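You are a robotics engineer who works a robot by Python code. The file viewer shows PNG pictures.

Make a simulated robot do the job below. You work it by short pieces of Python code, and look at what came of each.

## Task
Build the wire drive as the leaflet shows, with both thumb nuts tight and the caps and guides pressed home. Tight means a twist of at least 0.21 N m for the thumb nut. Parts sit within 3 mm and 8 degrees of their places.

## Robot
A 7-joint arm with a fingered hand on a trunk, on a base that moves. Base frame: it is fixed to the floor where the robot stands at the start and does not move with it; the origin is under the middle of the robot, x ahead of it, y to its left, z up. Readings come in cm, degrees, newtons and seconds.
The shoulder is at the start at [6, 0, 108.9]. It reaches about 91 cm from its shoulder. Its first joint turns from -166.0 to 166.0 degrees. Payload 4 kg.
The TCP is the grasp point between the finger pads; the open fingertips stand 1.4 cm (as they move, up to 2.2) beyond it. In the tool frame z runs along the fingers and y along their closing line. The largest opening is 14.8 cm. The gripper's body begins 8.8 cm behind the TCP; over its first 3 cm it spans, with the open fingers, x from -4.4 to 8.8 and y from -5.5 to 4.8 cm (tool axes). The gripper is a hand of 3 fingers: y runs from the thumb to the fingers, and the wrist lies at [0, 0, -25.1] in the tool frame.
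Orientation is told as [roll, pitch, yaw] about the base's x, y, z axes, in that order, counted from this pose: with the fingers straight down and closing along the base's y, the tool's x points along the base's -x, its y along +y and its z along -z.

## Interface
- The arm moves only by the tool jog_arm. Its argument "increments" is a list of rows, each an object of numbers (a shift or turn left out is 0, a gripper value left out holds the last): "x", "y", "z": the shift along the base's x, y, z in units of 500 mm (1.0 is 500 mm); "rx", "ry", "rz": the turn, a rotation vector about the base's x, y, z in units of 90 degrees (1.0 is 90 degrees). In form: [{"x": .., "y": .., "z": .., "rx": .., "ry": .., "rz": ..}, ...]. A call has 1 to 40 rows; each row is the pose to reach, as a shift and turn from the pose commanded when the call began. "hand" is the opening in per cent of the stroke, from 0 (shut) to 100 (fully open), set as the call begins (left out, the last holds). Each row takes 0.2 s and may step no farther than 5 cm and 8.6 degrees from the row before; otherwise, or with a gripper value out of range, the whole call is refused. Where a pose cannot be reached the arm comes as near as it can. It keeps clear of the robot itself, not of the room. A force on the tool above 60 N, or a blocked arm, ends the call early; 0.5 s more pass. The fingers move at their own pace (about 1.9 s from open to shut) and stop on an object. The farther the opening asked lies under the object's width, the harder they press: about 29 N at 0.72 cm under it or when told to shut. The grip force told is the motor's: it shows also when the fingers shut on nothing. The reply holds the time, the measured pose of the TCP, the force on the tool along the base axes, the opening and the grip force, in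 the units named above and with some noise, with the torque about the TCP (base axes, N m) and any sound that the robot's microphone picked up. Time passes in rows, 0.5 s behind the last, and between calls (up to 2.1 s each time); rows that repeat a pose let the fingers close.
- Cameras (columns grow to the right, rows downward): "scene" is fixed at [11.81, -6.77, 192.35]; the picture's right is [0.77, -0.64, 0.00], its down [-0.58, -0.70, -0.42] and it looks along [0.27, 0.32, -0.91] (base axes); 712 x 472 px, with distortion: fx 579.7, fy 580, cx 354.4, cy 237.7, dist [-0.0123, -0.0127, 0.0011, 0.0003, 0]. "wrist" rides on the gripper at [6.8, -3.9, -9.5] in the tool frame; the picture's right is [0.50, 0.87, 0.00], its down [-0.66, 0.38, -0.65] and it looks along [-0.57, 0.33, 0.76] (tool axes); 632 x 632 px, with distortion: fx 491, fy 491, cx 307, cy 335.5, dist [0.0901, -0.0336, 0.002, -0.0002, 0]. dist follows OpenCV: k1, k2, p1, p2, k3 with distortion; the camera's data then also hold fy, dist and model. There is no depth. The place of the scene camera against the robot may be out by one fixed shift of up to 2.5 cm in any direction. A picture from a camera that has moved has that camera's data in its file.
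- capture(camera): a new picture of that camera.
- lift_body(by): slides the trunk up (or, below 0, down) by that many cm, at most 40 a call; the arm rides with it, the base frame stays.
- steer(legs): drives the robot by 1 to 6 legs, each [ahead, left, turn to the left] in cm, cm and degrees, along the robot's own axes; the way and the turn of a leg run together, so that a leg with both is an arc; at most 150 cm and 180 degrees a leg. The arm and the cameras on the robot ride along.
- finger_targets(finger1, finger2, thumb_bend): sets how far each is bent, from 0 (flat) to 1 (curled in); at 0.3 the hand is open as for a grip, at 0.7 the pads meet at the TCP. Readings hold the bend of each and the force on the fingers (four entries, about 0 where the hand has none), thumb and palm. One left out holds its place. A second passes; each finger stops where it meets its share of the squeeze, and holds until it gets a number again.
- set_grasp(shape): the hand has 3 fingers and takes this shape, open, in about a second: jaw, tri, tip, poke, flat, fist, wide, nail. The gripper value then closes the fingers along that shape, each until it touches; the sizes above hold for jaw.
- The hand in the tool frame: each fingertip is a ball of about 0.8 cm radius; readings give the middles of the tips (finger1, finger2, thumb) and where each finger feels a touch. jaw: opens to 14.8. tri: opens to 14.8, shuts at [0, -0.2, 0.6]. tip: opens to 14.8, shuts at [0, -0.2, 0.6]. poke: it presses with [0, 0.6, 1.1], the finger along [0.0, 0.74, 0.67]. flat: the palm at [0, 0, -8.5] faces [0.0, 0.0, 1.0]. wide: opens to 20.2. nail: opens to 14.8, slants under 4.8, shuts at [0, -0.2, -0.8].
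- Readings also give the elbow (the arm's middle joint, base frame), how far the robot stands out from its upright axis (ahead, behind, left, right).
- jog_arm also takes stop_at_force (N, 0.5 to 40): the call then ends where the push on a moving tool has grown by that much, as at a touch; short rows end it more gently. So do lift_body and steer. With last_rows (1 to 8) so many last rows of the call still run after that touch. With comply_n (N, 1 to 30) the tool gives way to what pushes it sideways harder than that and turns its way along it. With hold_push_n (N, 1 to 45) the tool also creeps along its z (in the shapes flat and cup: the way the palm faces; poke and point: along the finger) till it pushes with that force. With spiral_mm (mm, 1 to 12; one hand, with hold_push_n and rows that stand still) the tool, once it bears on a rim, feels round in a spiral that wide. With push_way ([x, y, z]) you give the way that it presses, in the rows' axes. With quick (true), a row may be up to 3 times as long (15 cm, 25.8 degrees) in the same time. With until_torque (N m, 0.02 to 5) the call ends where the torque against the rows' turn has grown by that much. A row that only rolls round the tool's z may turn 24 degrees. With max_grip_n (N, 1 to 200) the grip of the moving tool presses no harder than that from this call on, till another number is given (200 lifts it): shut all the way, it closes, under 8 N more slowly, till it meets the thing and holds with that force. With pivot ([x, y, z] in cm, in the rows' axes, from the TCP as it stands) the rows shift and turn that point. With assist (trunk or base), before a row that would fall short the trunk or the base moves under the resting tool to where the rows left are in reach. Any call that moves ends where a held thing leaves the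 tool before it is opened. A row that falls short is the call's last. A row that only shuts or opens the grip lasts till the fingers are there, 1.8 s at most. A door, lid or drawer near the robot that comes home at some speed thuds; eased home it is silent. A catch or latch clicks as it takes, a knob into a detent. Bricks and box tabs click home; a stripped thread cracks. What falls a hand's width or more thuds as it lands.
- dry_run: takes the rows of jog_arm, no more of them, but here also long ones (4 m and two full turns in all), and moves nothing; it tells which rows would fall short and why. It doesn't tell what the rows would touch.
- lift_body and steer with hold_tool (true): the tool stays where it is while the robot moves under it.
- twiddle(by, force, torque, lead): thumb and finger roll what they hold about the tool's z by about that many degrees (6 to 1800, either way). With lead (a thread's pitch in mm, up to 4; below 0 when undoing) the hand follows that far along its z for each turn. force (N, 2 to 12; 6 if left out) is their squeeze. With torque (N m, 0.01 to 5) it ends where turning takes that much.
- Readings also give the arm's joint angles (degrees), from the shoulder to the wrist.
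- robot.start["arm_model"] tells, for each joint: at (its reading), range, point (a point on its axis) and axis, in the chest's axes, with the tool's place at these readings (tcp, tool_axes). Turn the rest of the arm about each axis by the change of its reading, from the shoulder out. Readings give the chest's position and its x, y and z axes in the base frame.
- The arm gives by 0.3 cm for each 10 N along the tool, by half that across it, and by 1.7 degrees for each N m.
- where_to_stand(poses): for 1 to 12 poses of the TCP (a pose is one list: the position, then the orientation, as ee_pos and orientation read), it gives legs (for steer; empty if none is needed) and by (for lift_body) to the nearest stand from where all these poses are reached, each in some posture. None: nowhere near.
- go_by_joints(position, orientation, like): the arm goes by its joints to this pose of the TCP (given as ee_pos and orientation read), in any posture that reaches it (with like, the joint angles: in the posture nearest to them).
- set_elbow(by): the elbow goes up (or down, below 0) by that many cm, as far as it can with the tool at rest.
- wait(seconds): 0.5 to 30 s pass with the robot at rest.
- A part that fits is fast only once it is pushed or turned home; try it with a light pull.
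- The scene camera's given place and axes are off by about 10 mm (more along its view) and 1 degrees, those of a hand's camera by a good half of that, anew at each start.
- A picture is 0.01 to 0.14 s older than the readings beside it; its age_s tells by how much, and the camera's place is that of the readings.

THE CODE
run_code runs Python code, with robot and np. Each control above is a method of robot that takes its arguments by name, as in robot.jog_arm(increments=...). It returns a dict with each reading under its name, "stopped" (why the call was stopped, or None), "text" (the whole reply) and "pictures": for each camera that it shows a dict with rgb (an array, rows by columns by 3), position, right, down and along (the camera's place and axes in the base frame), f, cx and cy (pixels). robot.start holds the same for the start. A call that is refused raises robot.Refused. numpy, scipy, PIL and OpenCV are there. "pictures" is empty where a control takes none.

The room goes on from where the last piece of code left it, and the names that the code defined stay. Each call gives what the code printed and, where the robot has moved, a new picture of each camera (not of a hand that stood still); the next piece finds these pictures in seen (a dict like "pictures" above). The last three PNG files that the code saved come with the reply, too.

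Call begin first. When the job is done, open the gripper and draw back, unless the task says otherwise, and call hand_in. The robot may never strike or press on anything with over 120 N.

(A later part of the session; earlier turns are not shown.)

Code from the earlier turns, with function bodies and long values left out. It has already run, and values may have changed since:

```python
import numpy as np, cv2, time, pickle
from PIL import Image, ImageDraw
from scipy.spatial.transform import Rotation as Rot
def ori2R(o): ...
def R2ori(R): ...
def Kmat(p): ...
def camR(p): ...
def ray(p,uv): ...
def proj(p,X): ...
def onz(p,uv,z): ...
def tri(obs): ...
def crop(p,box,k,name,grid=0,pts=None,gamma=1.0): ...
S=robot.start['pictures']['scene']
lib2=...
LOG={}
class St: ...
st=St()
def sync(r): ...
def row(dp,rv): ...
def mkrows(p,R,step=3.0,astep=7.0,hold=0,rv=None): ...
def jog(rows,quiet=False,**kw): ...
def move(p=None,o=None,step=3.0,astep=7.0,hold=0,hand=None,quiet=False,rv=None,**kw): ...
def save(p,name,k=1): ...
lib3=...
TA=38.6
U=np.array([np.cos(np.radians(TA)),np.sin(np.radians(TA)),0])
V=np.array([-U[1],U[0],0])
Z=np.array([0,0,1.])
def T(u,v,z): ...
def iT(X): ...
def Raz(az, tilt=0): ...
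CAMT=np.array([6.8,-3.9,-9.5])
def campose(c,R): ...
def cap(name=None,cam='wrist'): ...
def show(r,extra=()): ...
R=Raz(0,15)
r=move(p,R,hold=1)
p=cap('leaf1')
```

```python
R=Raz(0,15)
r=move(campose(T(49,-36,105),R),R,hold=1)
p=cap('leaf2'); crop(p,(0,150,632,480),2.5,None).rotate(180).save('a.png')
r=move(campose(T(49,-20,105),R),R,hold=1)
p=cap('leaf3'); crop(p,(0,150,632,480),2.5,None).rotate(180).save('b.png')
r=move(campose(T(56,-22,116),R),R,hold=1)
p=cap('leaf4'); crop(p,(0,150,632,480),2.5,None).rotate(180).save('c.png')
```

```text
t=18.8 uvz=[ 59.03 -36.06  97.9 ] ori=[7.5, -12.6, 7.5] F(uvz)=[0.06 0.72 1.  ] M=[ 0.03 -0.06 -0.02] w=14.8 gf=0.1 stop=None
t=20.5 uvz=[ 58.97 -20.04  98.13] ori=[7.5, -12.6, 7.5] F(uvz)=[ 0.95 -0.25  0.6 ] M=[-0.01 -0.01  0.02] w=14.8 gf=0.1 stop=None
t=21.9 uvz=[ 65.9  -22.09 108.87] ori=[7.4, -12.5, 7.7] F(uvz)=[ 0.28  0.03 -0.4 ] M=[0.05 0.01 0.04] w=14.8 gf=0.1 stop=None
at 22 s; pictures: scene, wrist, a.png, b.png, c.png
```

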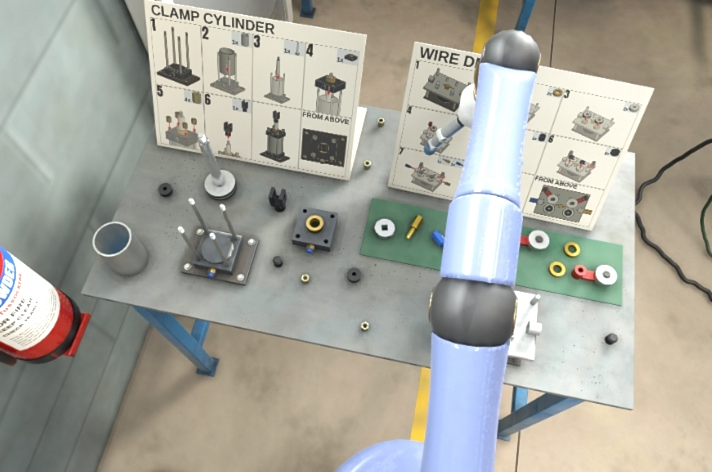

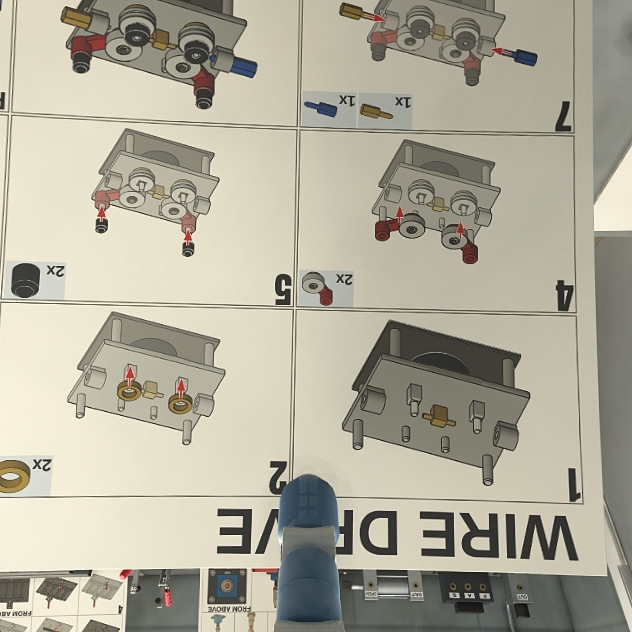

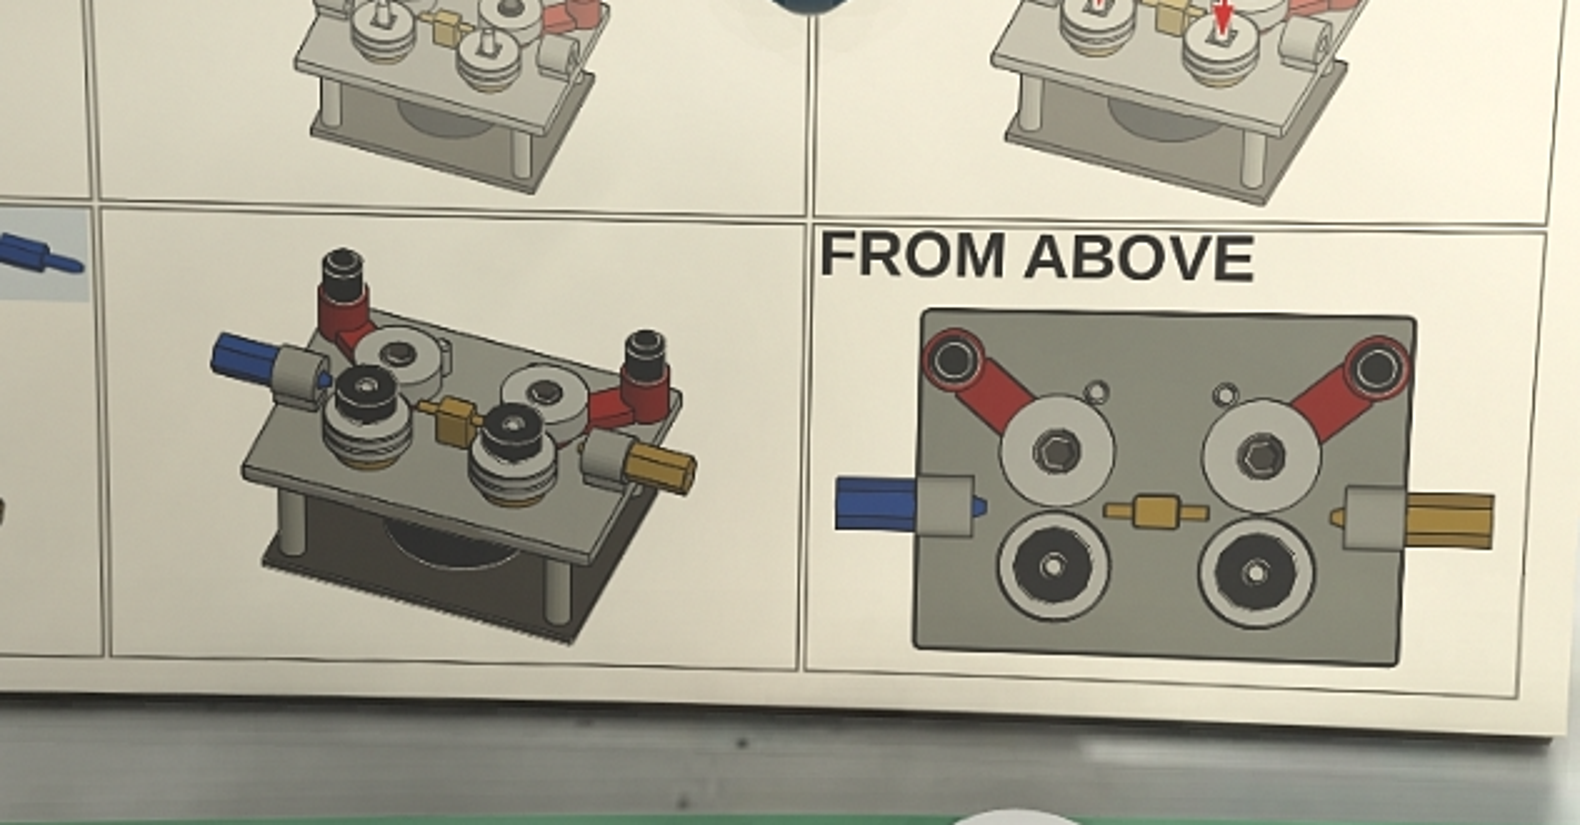

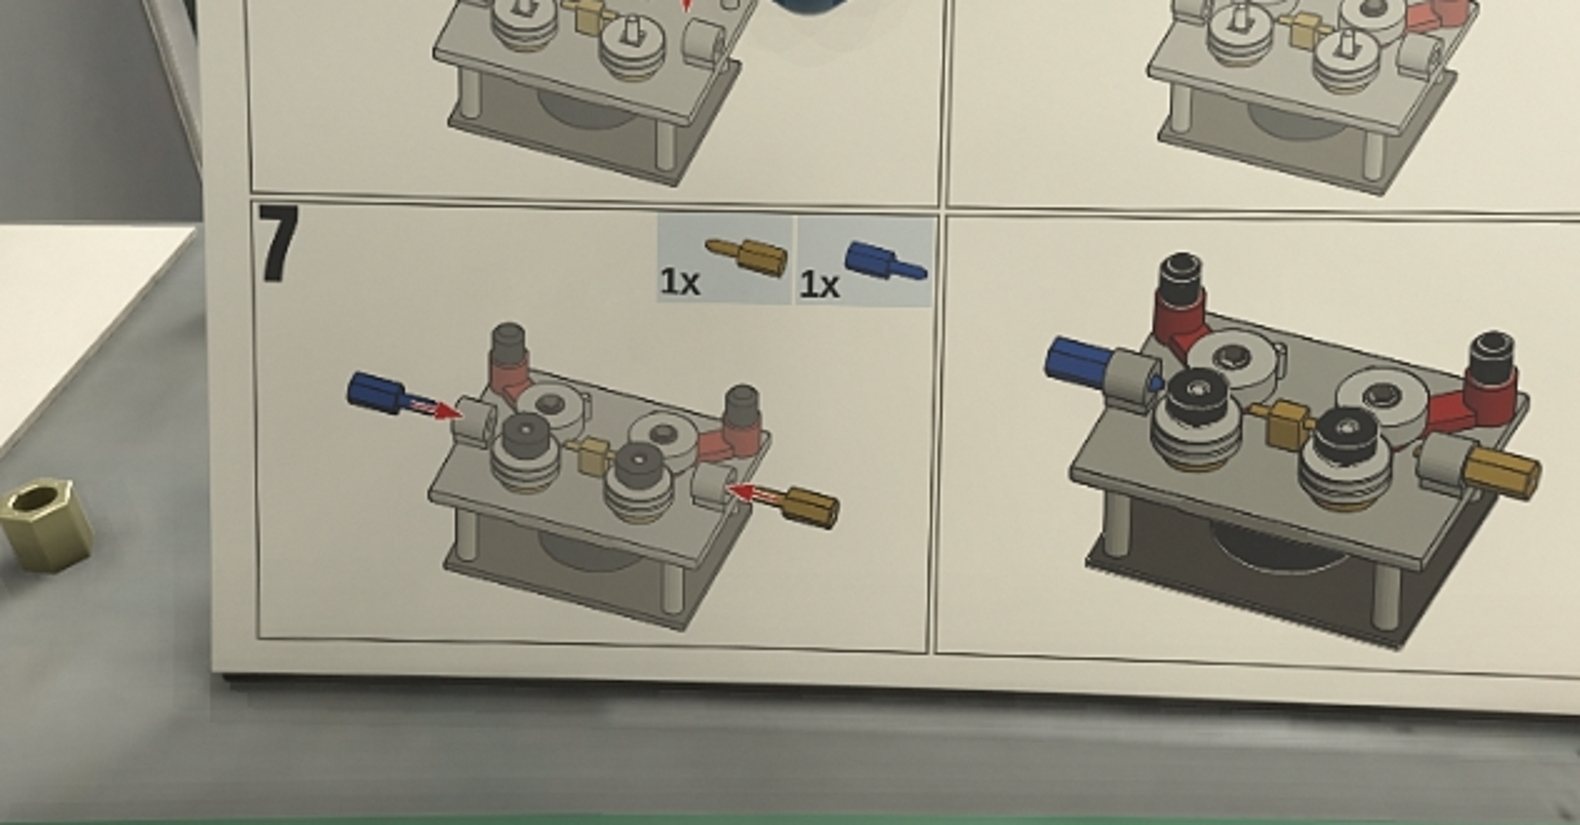

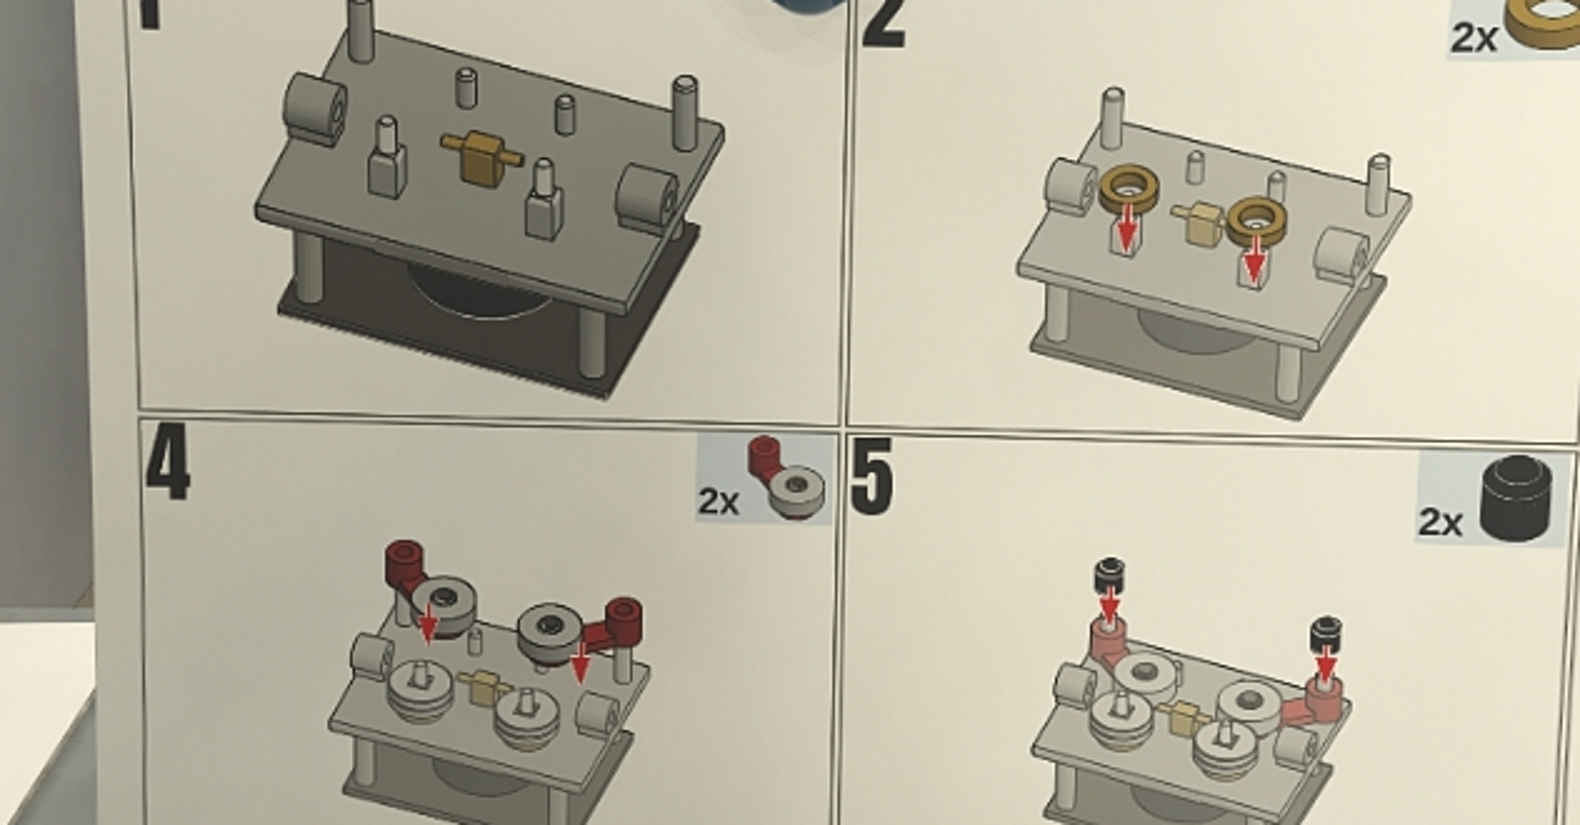

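```python
ALONG=np.array([-0.5665,0.3264,0.7567])
def lookat(X,az,dist,tilt=0,**kw):
    R=Raz(az,tilt); c=np.array(X)-R@ALONG*dist; p=campose(c,R)
    return move(p,R,hold=2,**kw)
C=T(40.5,-30,92)
move(T(45,-28,110),Raz(0),quiet=True)
ims=[]
for az in (0,60,0,-60,-120,-180,-240):
    if az==0 and ims: 
        lookat(C,0,30,-25); ims.append(cap('d_top0')); continue
    r=lookat(C,az,25); print(r['joint angles']); ims.append(cap(f'd_{az}'))
def mosaic(ims,name,cols=2,k=1):
    ims=[(i['rgb'] if isinstance(i,dict) else np.array(i)) for i in ims]
    h=max(i.shape[0] for i in ims);w=max(i.shape[1] for i in ims);rows=(len(ims)+cols-1)//cols
    M=np.zeros((rows*h,cols*w,3),np.uint8)
    for j,i in enumerate(ims): M[j//cols*h:j//cols*h+i.shape[0],j%cols*w:j%cols*w+i.shape[1]]=i
    I=Image.fromarray(M); I.resize((int(I.width*k),int(I.height*k)),Image.BICUBIC).save(name)
mosaic(ims[:4],'a.png');mosaic(ims[4:],'b.png')
```

```text
t=25.9 uvz=[ 31.81 -30.13 101.51] ori=[0.1, 0.0, 8.5] F(uvz)=[-0.44  0.73 -0.8 ] M=[-0.01 -0.01  0.  ] w=14.8 gf=0.1 stop=None
   more: {'mean force': [0.09, -0.49, -0.34]}
[-16.0, -0.9, -23.1, 126.9, -0.4, 53.8, -66.8]
t=28.3 uvz=[ 36.1  -37.38 101.39] ori=[-0.1, -0.1, 68.7] F(uvz)=[ 0.34 -1.17 -0.6 ] M=[-0.    0.01 -0.01] w=14.8 gf=0.0 stop=None
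   more: {'mean force': [0.07, 0.17, -0.25]}
[-4.7, 9.2, -24.4, 115.8, 4.5, 55.8, -142.0]
t=31.3 uvz=[ 35.33 -30.03 109.  ] ori=[-13.3, 21.6, 5.9] F(uvz)=[ 0.53  0.34 -1.  ] M=[0. 0. 0.] w=14.8 gf=0.0 stop=None
   more: {'mean force': [-0.36, 0.12, 0.0]}
t=33.7 uvz=[ 36.19 -22.75 101.51] ori=[0.1, 0.4, -51.5] F(uvz)=[-0.56 -0.06  0.1 ] M=[-0.   -0.04  0.01] w=14.8 gf=0.1 stop=None
   more: {'mean force': [-0.25, -0.06, -0.01]}
[-36.0, 7.0, -33.0, 118.9, 5.1, 55.3, 0.4]
t=36.1 uvz=[ 44.62 -22.67 101.58] ori=[-0.1, -0.1, -111.3] F(uvz)=[ 0.37  0.47 -0.5 ] M=[-0.02  0.04  0.  ] w=14.8 gf=0.1 stop=None
   more: {'mean force': [0.38, -0.1, 0.6]}
[-37.5, 23.7, -42.2, 101.0, 17.9, 62.3, 49.2]
t=38.4 uvz=[ 48.9  -30.06 101.53] ori=[-0.4, 0.1, -171.5] F(uvz)=[0.31 0.39 0.2 ] M=[-0.01 -0.02 -0.01] w=14.8 gf=0.0 stop=None
   more: {'mean force': [0.05, 0.03, -0.11]}
[-32.0, 35.3, -53.8, 90.8, 30.3, 69.2, 92.3]
t=40.7 uvz=[ 44.88 -37.42 101.45] ori=[0.0, -0.1, 128.4] F(uvz)=[ 0.02 -0.78  0.7 ] M=[-0.   -0.04  0.  ] w=14.8 gf=0.1 stop=None
   more: {'mean force': [-0.11, -0.06, 0.05]}
[-33.4, 38.8, -69.4, 97.9, 38.4, 71.1, 135.0]
at 41 s; pictures: scene, wrist, a.png, b.png
```

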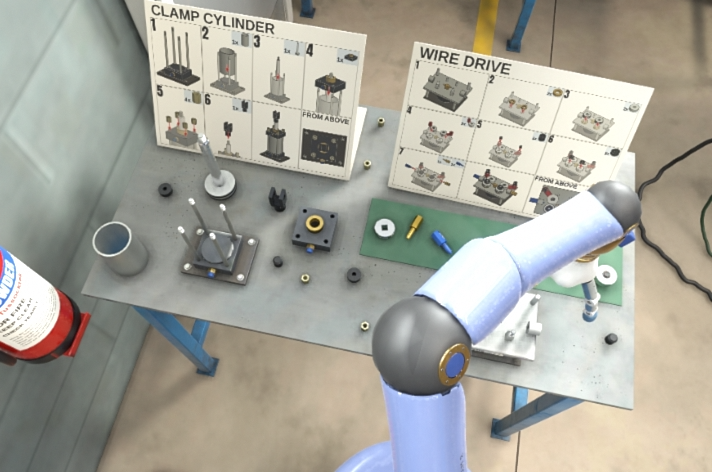

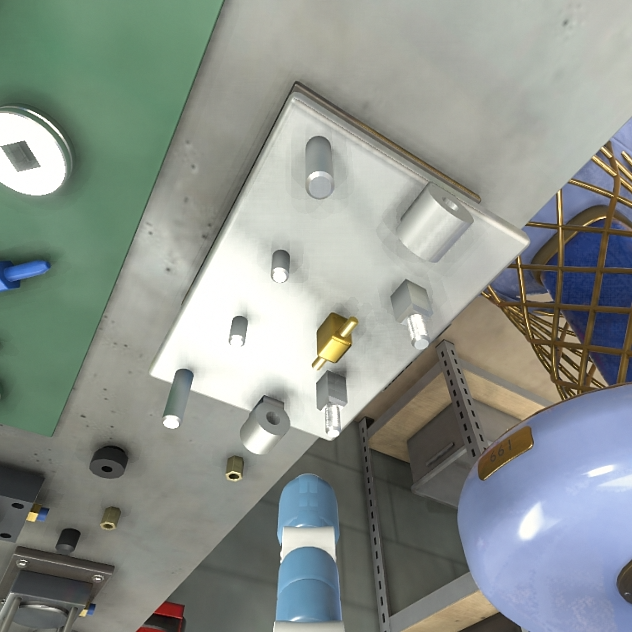

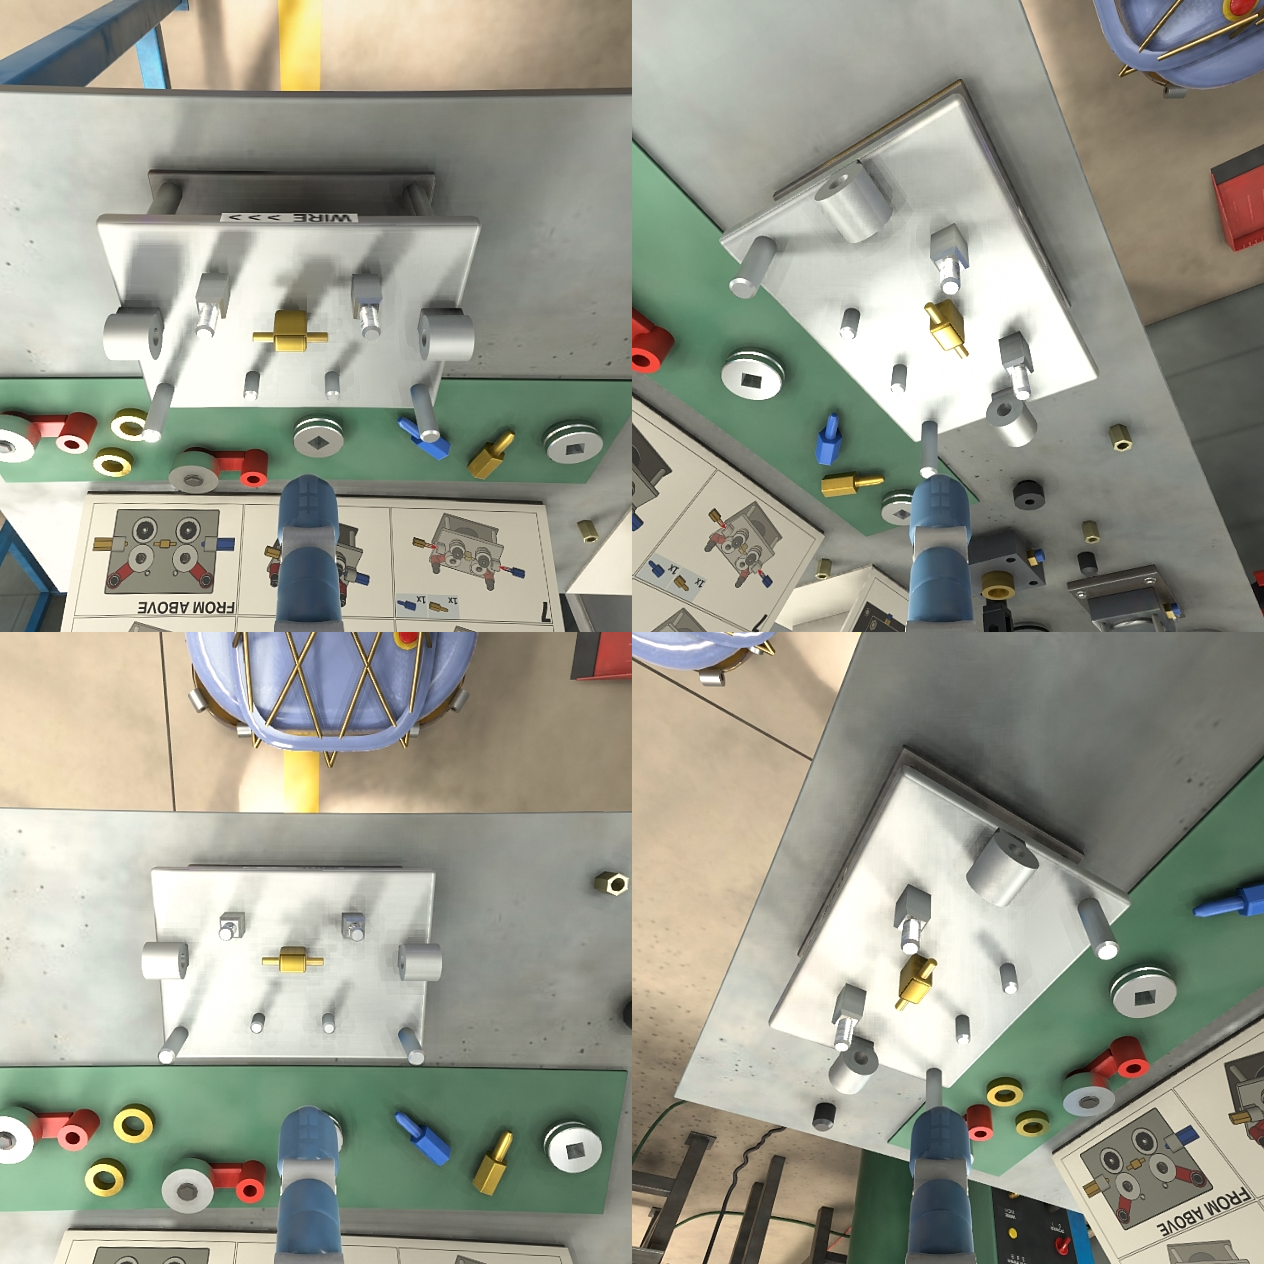

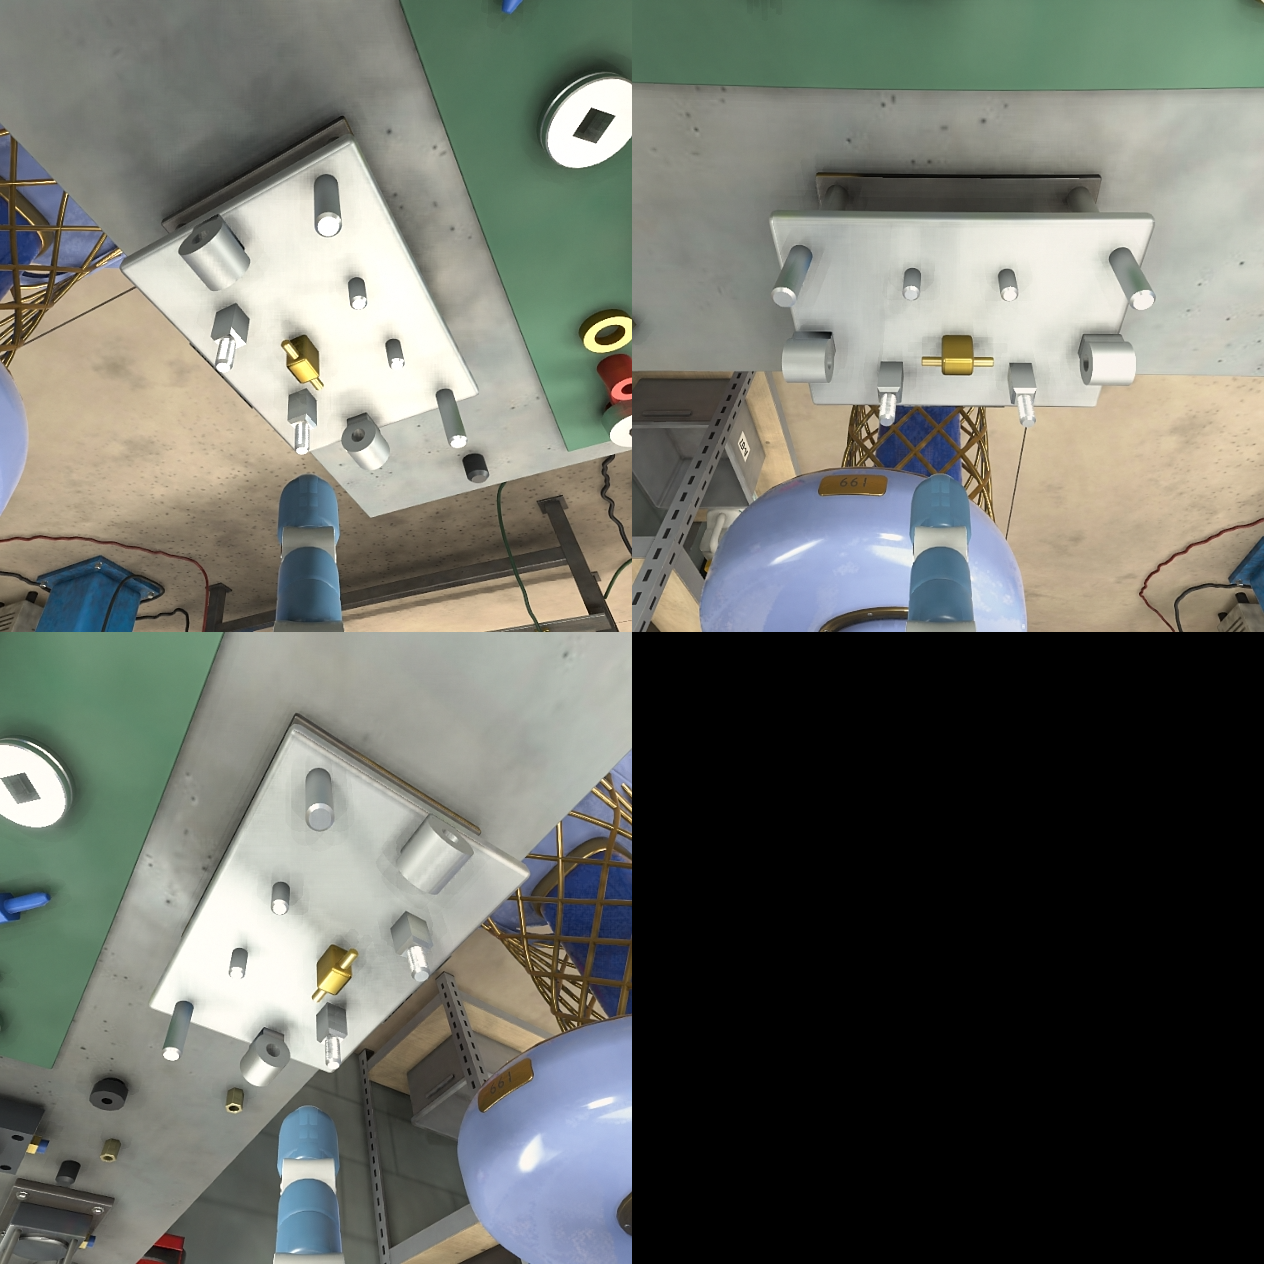

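```python
obs={
'd_0':dict(pL=(429,436),pR=(151,436),sL=(333,394),sR=(251,394),tL=(370,331),tR=(204,331)),
'd_60':dict(pL=(928-632,470),pR=(742-632,288),sL=(898-632,387),sR=(847-632,332),tL=(1023-632,394),tR=(950-632,286)),
'd_top0':dict(pL=(416,1056-632),pR=(166,1056-632),sL=(328,1027-632),sR=(257,1027-632),tL=(357,934-632),tR=(226,934-632)),
'd_-60':dict(pL=(1107-632,950-632),pR=None,sL=(1010-632,987-632),sR=(963-632,1038-632),tL=(910-632,946-632),tR=(843-632,1045-632)),
'd_-120':dict(pL=(329,226),pR=(458,441),sL=(359,301),sR=(396,361),tL=(223,366),tR=(302,448)),
'd_-180':dict(pL=(784-632,297),pR=(1142-632,299),sL=(912-632,292),sR=(1009-632,293),tL=(887-632,420),tR=(1027-632,421)),
'd_-240':dict(pL=(171,422),pR=(319,186),sL=(237,340),sR=(280,274),tL=(333,432),tR=(421,342)),
}
def tiles(items,name,half=14,k=7,cols=7,gamma=1.6):
    out=[]
    for lab,p,uv in items:
        x,y=int(round(uv[0])),int(round(uv[1]))
        I=crop(p,(x-half,y-half,x+half+1,y+half+1),k,None,gamma=gamma)
        d=ImageDraw.Draw(I); X=(uv[0]-x+half+.5)*k;Y=(uv[1]-y+half+.5)*k
        d.line([(X-4,Y),(X+4,Y)],fill=(255,0,0));d.line([(X,Y-4),(X,Y+4)],fill=(255,0,0))
        d.text((2,2),f"{lab} {uv[0]:.1f},{uv[1]:.1f}",fill=(255,0,255)); out.append(I)
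    mosaic(out,name,cols)
for n in ['pL','pR','sL','sR','tL','tR']:
    X,e=tri([(LOG[v],o[n]) for v,o in obs.items() if o[n]]); print(n,iT(X),e)
tiles([(v+n,LOG[v],o[n] or (300,300)) for n in ['pL','pR','sL','sR','tL','tR'] for v,o in obs.items()],'a.png')
```

```text
pL [ 44.77 -23.8   94.88] [0.086, 0.141, 0.067, 0.104, 0.207, 0.042, 0.088]
pR [ 44.71 -38.19  94.88] [0.101, 0.117, 0.141, 0.175, 0.063, 0.044]
sL [ 43.72 -28.78  93.  ] [0.136, 0.142, 0.113, 0.052, 0.194, 0.1, 0.056]
sR [ 43.7  -33.16  92.99] [0.128, 0.088, 0.166, 0.032, 0.151, 0.093, 0.073]
tL [ 37.47 -27.43  95.21] [0.193, 0.152, 0.163, 0.091, 0.189, 0.083, 0.061]
tR [ 37.46 -34.42  95.17] [0.183, 0.136, 0.19, 0.083, 0.194, 0.05, 0.1]
at 41 s; pictures: a.png
```

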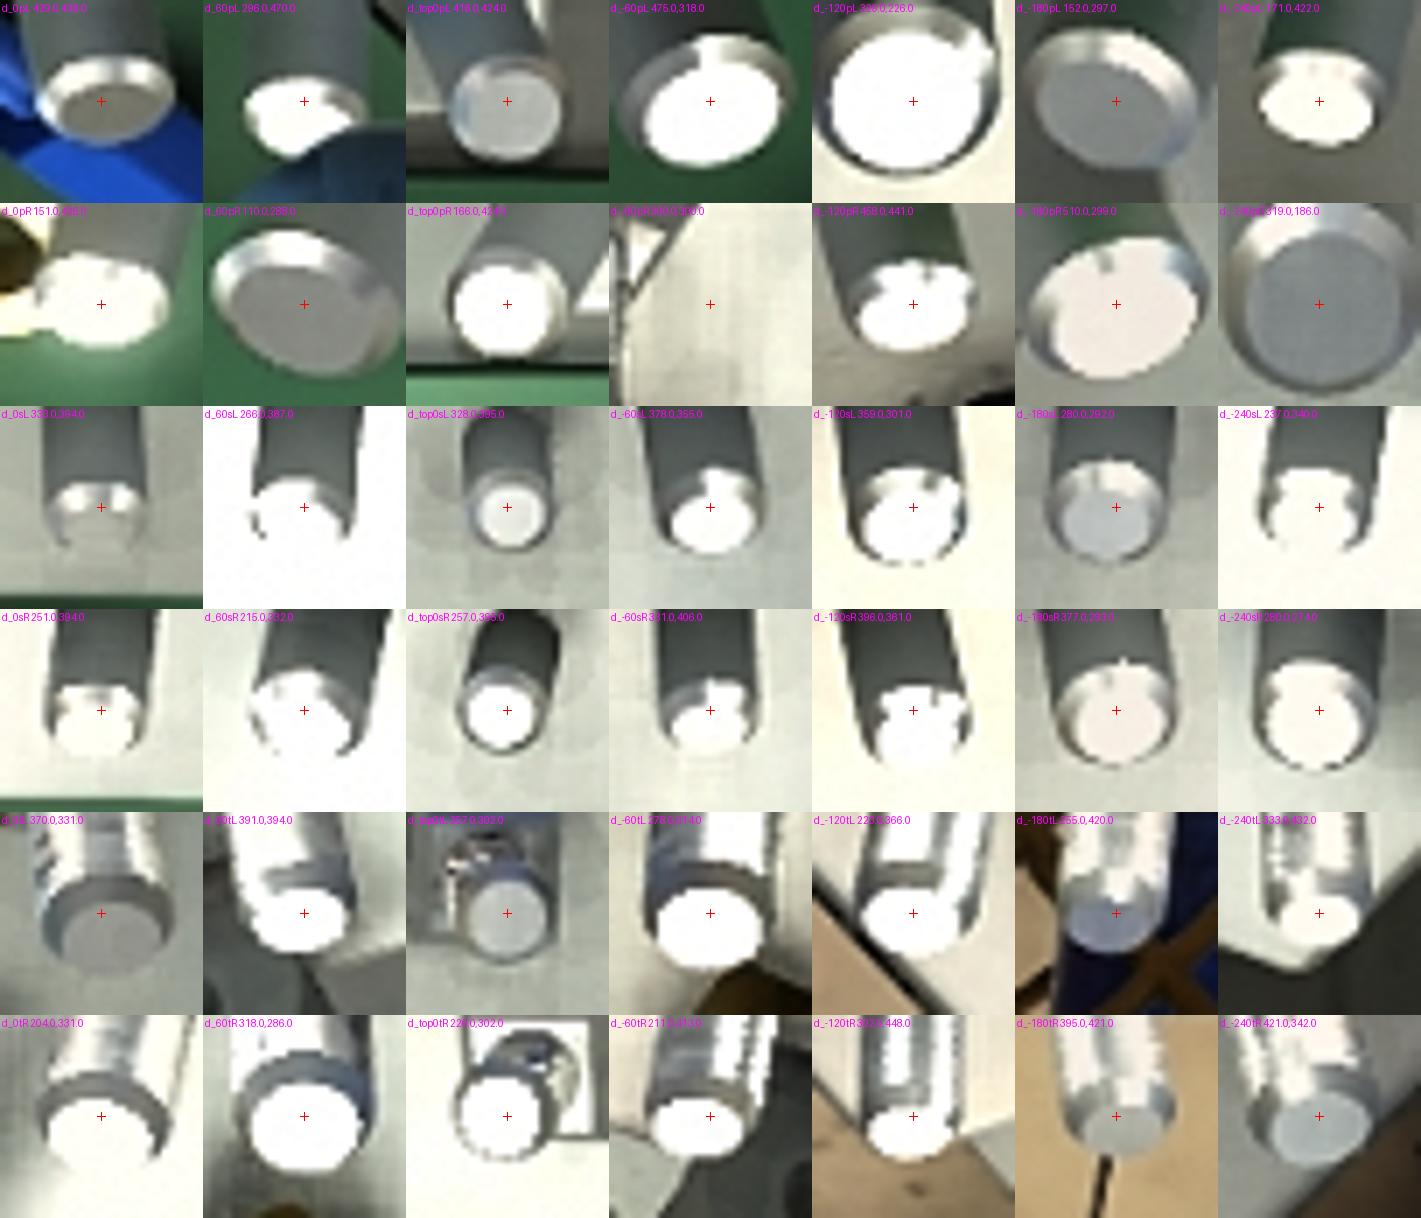

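```python
views=list(obs.keys())
dd=dict(pL=[(.8,1.4),(-.9,3.4),(.6,1.6),(.2,1.9),(-1.2,0),(-1.6,2.1),(-.5,1.4)],
pR=[(0,1.5),(-.2,2.2),(-.6,.8),None,(-.5,1.9),(1.1,2.2),(.6,.5)],
sL=[(-.5,3.3),(-1.1,3.5),(.4,.9),(.2,2.2),(-.9,2.9),(-1.5,2.4),(-1.1,2.8)],
sR=[(-1.1,2.8),(0,3),(-1.1,.6),(-.2,2.5),(.5,3.9),(0,2.5),(-.8,2.5)],
tL=[(1.4,3.5),(-.5,1.1),(0,.8),(-.2,2.1),(-.4,1.2),(-1.1,1.6),(0,.9)],
tR=[(0,2.9),(.2,1.6),(-1.1,-.2),(-1.9,1.5),(-.5,2.1),(.9,2.1),(0,1.8)])
OB=[(v,n,np.array(obs[v][n])+dd[n][i]) for n in dd for i,v in enumerate(views) if dd[n][i]]
from scipy.optimize import least_squares
def corr(p,h):
    Rc=camR(p); q=dict(p); q['position']=np.array(p['position'])+Rc@h[:3]; Rn=Rc@Rot.from_rotvec(h[3:6],degrees=True).as_matrix()
    q['right'],q['down'],q['along']=Rn.T; return q
def BA(OB,sp=0.05,sa=0.1,spx=0.5,h0=np.zeros(6)):
    vs=sorted({o[0] for o in OB}); ns=sorted({o[1] for o in OB})
    X0=np.array([tri([(LOG[v],uv) for v,m,uv in OB if m==n])[0] for n in ns])
    def f(x):
        h=x[:6];X=x[6:6+3*len(ns)].reshape(-1,3);e=x[6+3*len(ns):].reshape(-1,6);res=[]
        for i,v in enumerate(vs):
            q=corr(corr(LOG[v],h),e[i]); oo=[o for o in OB if o[0]==v]
            res.append(((proj(q,X[[ns.index(o[1]) for o in oo]])-np.array([o[2] for o in oo]))/spx).ravel())
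        res.append((e/np.array([sp]*3+[sa]*3)).ravel()); res.append(h/np.array([.5]*3+[.7]*3))
        return np.concatenate(res)
    s=least_squares(f,np.r_[h0,X0.ravel(),np.zeros(6*len(vs))],loss='soft_l1',f_scale=2)
    cov=np.linalg.inv(s.jac.T@s.jac); x=s.x
    print('h',x[:6].round(3),'sd',np.sqrt(np.diag(cov))[:6].round(3),'rms px',np.sqrt(np.mean(s.fun[:2*len(OB)]**2))*spx)
    return x[:6],dict(zip(ns,x[6:6+3*len(ns)].reshape(-1,3))),dict(zip(vs,x[6+3*len(ns):].reshape(-1,6)))
h,XX,E=BA(OB)
for n in XX: print(n,iT(XX[n]))
for v in E: print(v,E[v].round(3))
for i in range(4):
    r=robot.capture(camera='wrist'); p=r['pictures']['wrist']; print(list(r.keys()),p['position'].tolist(),p['along'].tolist(),p['right'].tolist())
for i in range(3):
    r=robot.wait(seconds=0.5); print(r['ee_pos'],r['orientation'],r['joint angles'],r['robot x, y, heading'],r['chest position'])
print(st.p,R2ori(st.R))
```

```text
h [-0.07 -0.22  0.57 -0.03  0.01  0.1 ] sd [0.13 0.14 0.35 0.11 0.3  0.38] rms px 0.2021442359082634
pL [ 44.73 -23.87  94.64]
pR [ 44.61 -38.11  94.63]
sL [ 43.67 -28.8   92.87]
sR [ 43.63 -33.15  92.86]
tL [ 37.52 -27.45  94.94]
tR [ 37.46 -34.38  94.93]
d_-120 [-0.04 -0.04 -0.02  0.04 -0.1   0.03]
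d_-180 [ 0.02 -0.02  0.03  0.01  0.02  0.01]
d_-240 [ 0.03 -0.01  0.06  0.05  0.04  0.03]
d_-60 [ 0.01  0.02  0.01 -0.01  0.02  0.01]
d_0 [ 0.05  0.07 -0.01 -0.08  0.06  0.01]
d_60 [-0.04 -0.02 -0.03  0.01 -0.01 -0.08]
d_top0 [-0.02  0.   -0.03 -0.03 -0.03 -0.  ]
['stopped', 'text', 'taken', 'pictures'] [65.6, -4.24, 110.98] [-0.6102, 0.2408, -0.7548] [-0.3676, -0.93, 0.0004]
['stopped', 'text', 'taken', 'pictures'] [65.6, -4.24, 110.98] [-0.6102, 0.2408, -0.7548] [-0.3676, -0.93, 0.0004]
['stopped', 'text', 'taken', 'pictures'] [65.6, -4.24, 110.98] [-0.6102, 0.2408, -0.7548] [-0.3676, -0.93, 0.0004]
['stopped', 'text', 'taken', 'pictures'] [65.6, -4.24, 110.98] [-0.6102, 0.2408, -0.7548] [-0.3676, -0.93, 0.0004]
[58.41, -1.25, 101.45] [0.1, 0.0, 128.5] [-33.5, 38.8, -69.3, 97.9, 38.3, 71.0, 134.9] [11.62, -23.81, 38.8] [12.14, -23.74, 108.83]
[58.41, -1.25, 101.45] [0.1, 0.0, 128.6] [-33.5, 38.8, -69.3, 97.9, 38.3, 71.0, 134.9] [11.62, -23.81, 38.8] [12.14, -23.74, 108.83]
[58.41, -1.25, 101.45] [0.1, 0.0, 128.6] [-33.5, 38.8, -69.3, 97.9, 38.3, 71.0, 134.9] [11.62, -23.81, 38.8] [12.14, -23.74, 108.83]
[ 58.29  -1.27 101.42] [  0.    0.  128.6]
at 42 s; pictures: scene, wrist
```

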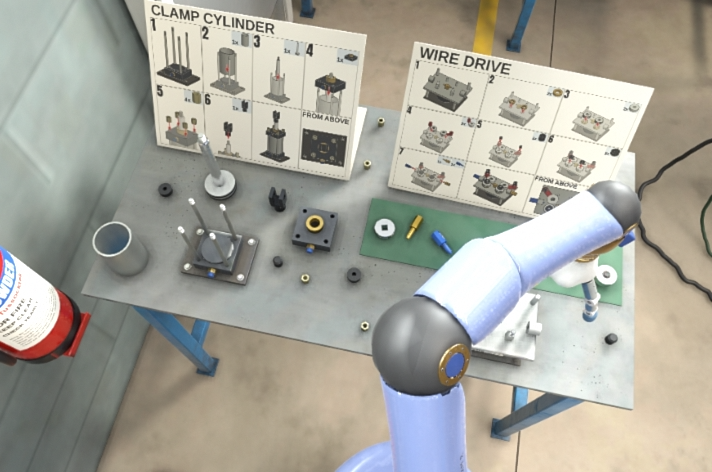

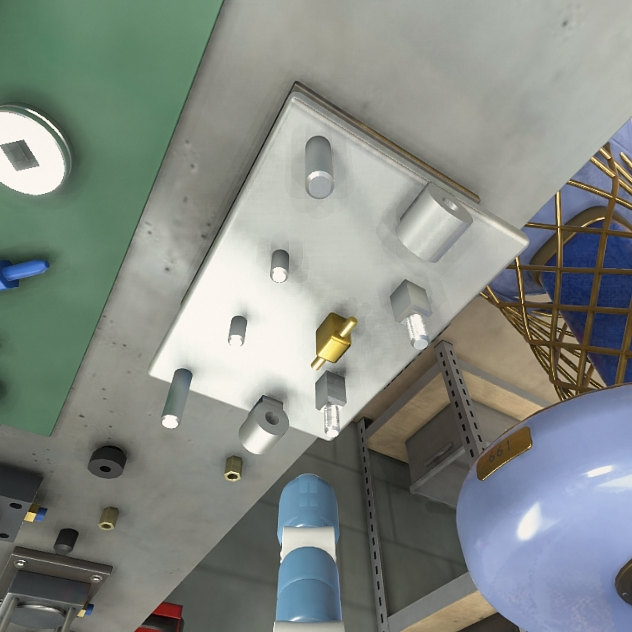

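```python
def settle(n=3):
    return jog([row(np.zeros(3),np.zeros(3))]*n,quiet=True)
move(T(42,-33,108),rv=[0,0,120],o=Raz(-120),quiet=True)
move(T(40,-30,110),Raz(0),quiet=True)
def clear(p,R):
    pts=np.array([[7.1,4.1,.6],[-7.1,4.1,.6],[0,-8.2,.6],[6.8,-3.9,-9.5],[0,0,-13]])@R.T+p; q=iT(pts)
    return min(((65.6-q[:,0])*.82+(q[:,2]-85.5)*.57).min(),(q[:,2]-96).min())
plan=[((70,-28,92),0,42,0),((70,-28,92),45,36,0),((72,-20,95),45,34,25),((72,-28,95),0,30,25),((72,-36,95),-45,34,25),((70,-30,92),-55,34,0),((70,-30,92),-30,30,-20),((70,-28,92),20,32,-20),((58,-28,88),0,45,-10),((58,-20,88),-80,34,-10),((58,-36,88),60,36,-10)]
ims=[]
for i,(X,az,d,t) in enumerate(plan):
    R=Raz(az,t); p=campose(T(*X)-R@ALONG*d,R); c=clear(p,R)
    dr=robot.dry_run(increments=[row(p-st.p,Rot.from_matrix(R@st.R.T).as_rotvec(degrees=True))])
    print(i,iT(p),round(c,1),dr['text'][:200])
```

```text
0 [ 50.38 -28.   114.28] 17.7 every row is in reach
fingertips at the last pose, as now bent (base frame): [[49.2, 12.4, 113.7], [63.2, 14.6, 113.7], [58.1, 1.4, 113.7]]
1 [ 58.9  -39.1  109.74] 13.1 every row is in reach
fingertips at the last pose, as now bent (base frame): [[62.9, 2.8, 109.2], [71.3, 14.2, 109.2], [77.0, 1.2, 109.2]]
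2 [ 57.93 -34.07 103.63] 5.3 every row is in reach
fingertips at the last pose, as now bent (base frame): [[59.1, 6.7, 101.4], [67.4, 17.1, 106.6], [73.2, 5.2, 101.4]]
3 [ 55.75 -28.01 101.99] 3.7 every row is in reach
fingertips at the last pose, as now bent (base frame): [[53.9, 16.2, 99.8], [67.0, 17.6, 104.9], [62.8, 5.1, 99.8]]
4 [ 57.93 -21.93 103.63] 5.3 every row is in reach
fingertips at the last pose, as now bent (base frame): [[56.3, 26.3, 101.4], [66.6, 18.1, 106.6], [54.7, 12.2, 101.4]]
5 [ 61.74 -18.21 108.23] 11.6 every row is in reach
fingertips at the last pose, as now bent (base frame): [[57.7, 32.2, 107.7], [67.5, 21.9, 107.7], [53.7, 18.5, 107.7]]
6 [ 64.32 -26.73 108.43] 6.9 would fall short: row 1 (row 1: joint 6 at its end (1 is at the shoulder); short by 7.7 cm and 11.0 degrees; no clear posture reaches the last pose from here; it does with the base 20.0 cm ahead and 0
7 [ 63.18 -30.49 110.3 ] 8.4 would fall short: row 1 (row 1: joint 6 at its end (1 is at the shoulder); short by 7.2 cm and 9.0 degrees; no clear posture reaches the last pose from here; it does with the base 20.0 cm ahead and 0.
8 [ 41.01 -28.   115.93] 17.9 every row is in reach
fingertips at the last pose, as now bent (base frame): [[41.8, 6.6, 116.1], [55.7, 8.6, 113.9], [50.7, -4.5, 116.1]]
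9 [ 56.03  -8.82 106.48] 8.5 every row is in reach
fingertips at the last pose, as now bent (base frame): [[50.8, 36.0, 106.7], [55.3, 22.7, 104.5], [41.5, 25.4, 106.7]]
10 [ 51.81 -46.72 108.2 ] 10.2 every row is in reach
fingertips at the last pose, as now bent (base frame): [[63.2, -9.4, 108.4], [68.4, 3.6, 106.2], [77.3, -7.3, 108.4]]
at 50 s; pictures: scene, wrist
```

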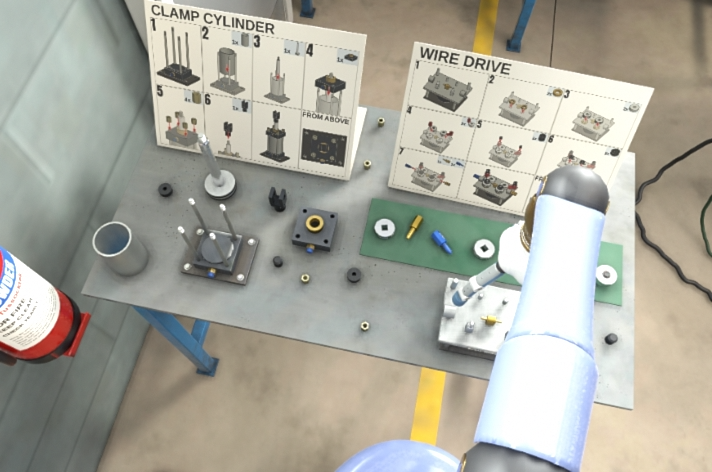

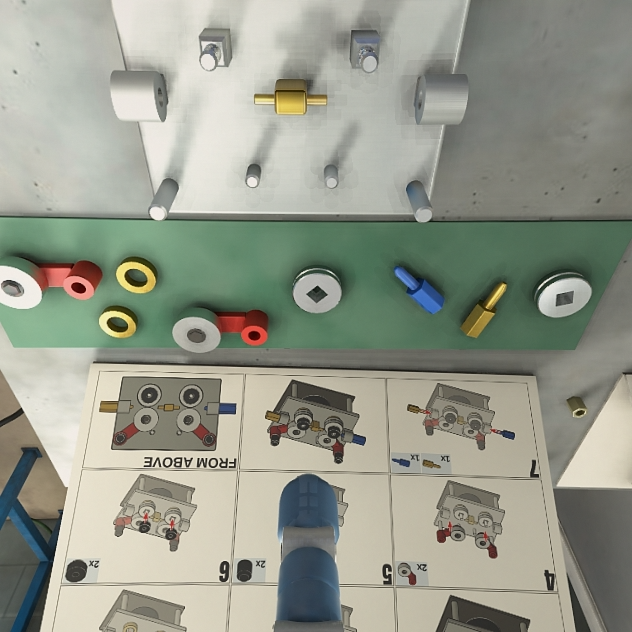

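```python
settle(); ims=[cap('c_s')]
for i in (0,1,2,3,4,5,9,8,10):
    X,az,d,t=plan[i]; R=Raz(az,t); p=campose(T(*X)-R@ALONG*d,R)
    r=move(p,R,hold=6,quiet=True); print(i,r['stopped'],np.array(r['ee_pos'])-p); ims.append(cap(f'c_{i}'))
move(T(42,-30,110),Raz(0),quiet=True)
mosaic(ims,'a.png',4,0.6)
```

```text
0 None [-0.03 -0.14  0.13]
1 None [ 0.02 -0.14  0.07]
2 None [-0.14 -0.17  0.06]
3 None [ 0.09 -0.26  0.02]
4 None [-0.14 -0.07  0.1 ]
5 None [-0.14 -0.2  -0.02]
9 None [ 0.   -0.16  0.06]
8 None [-0.01 -0.04  0.1 ]
10 None [-0.03 -0.17 -0.09]
at 77 s; pictures: scene, wrist, a.png
```

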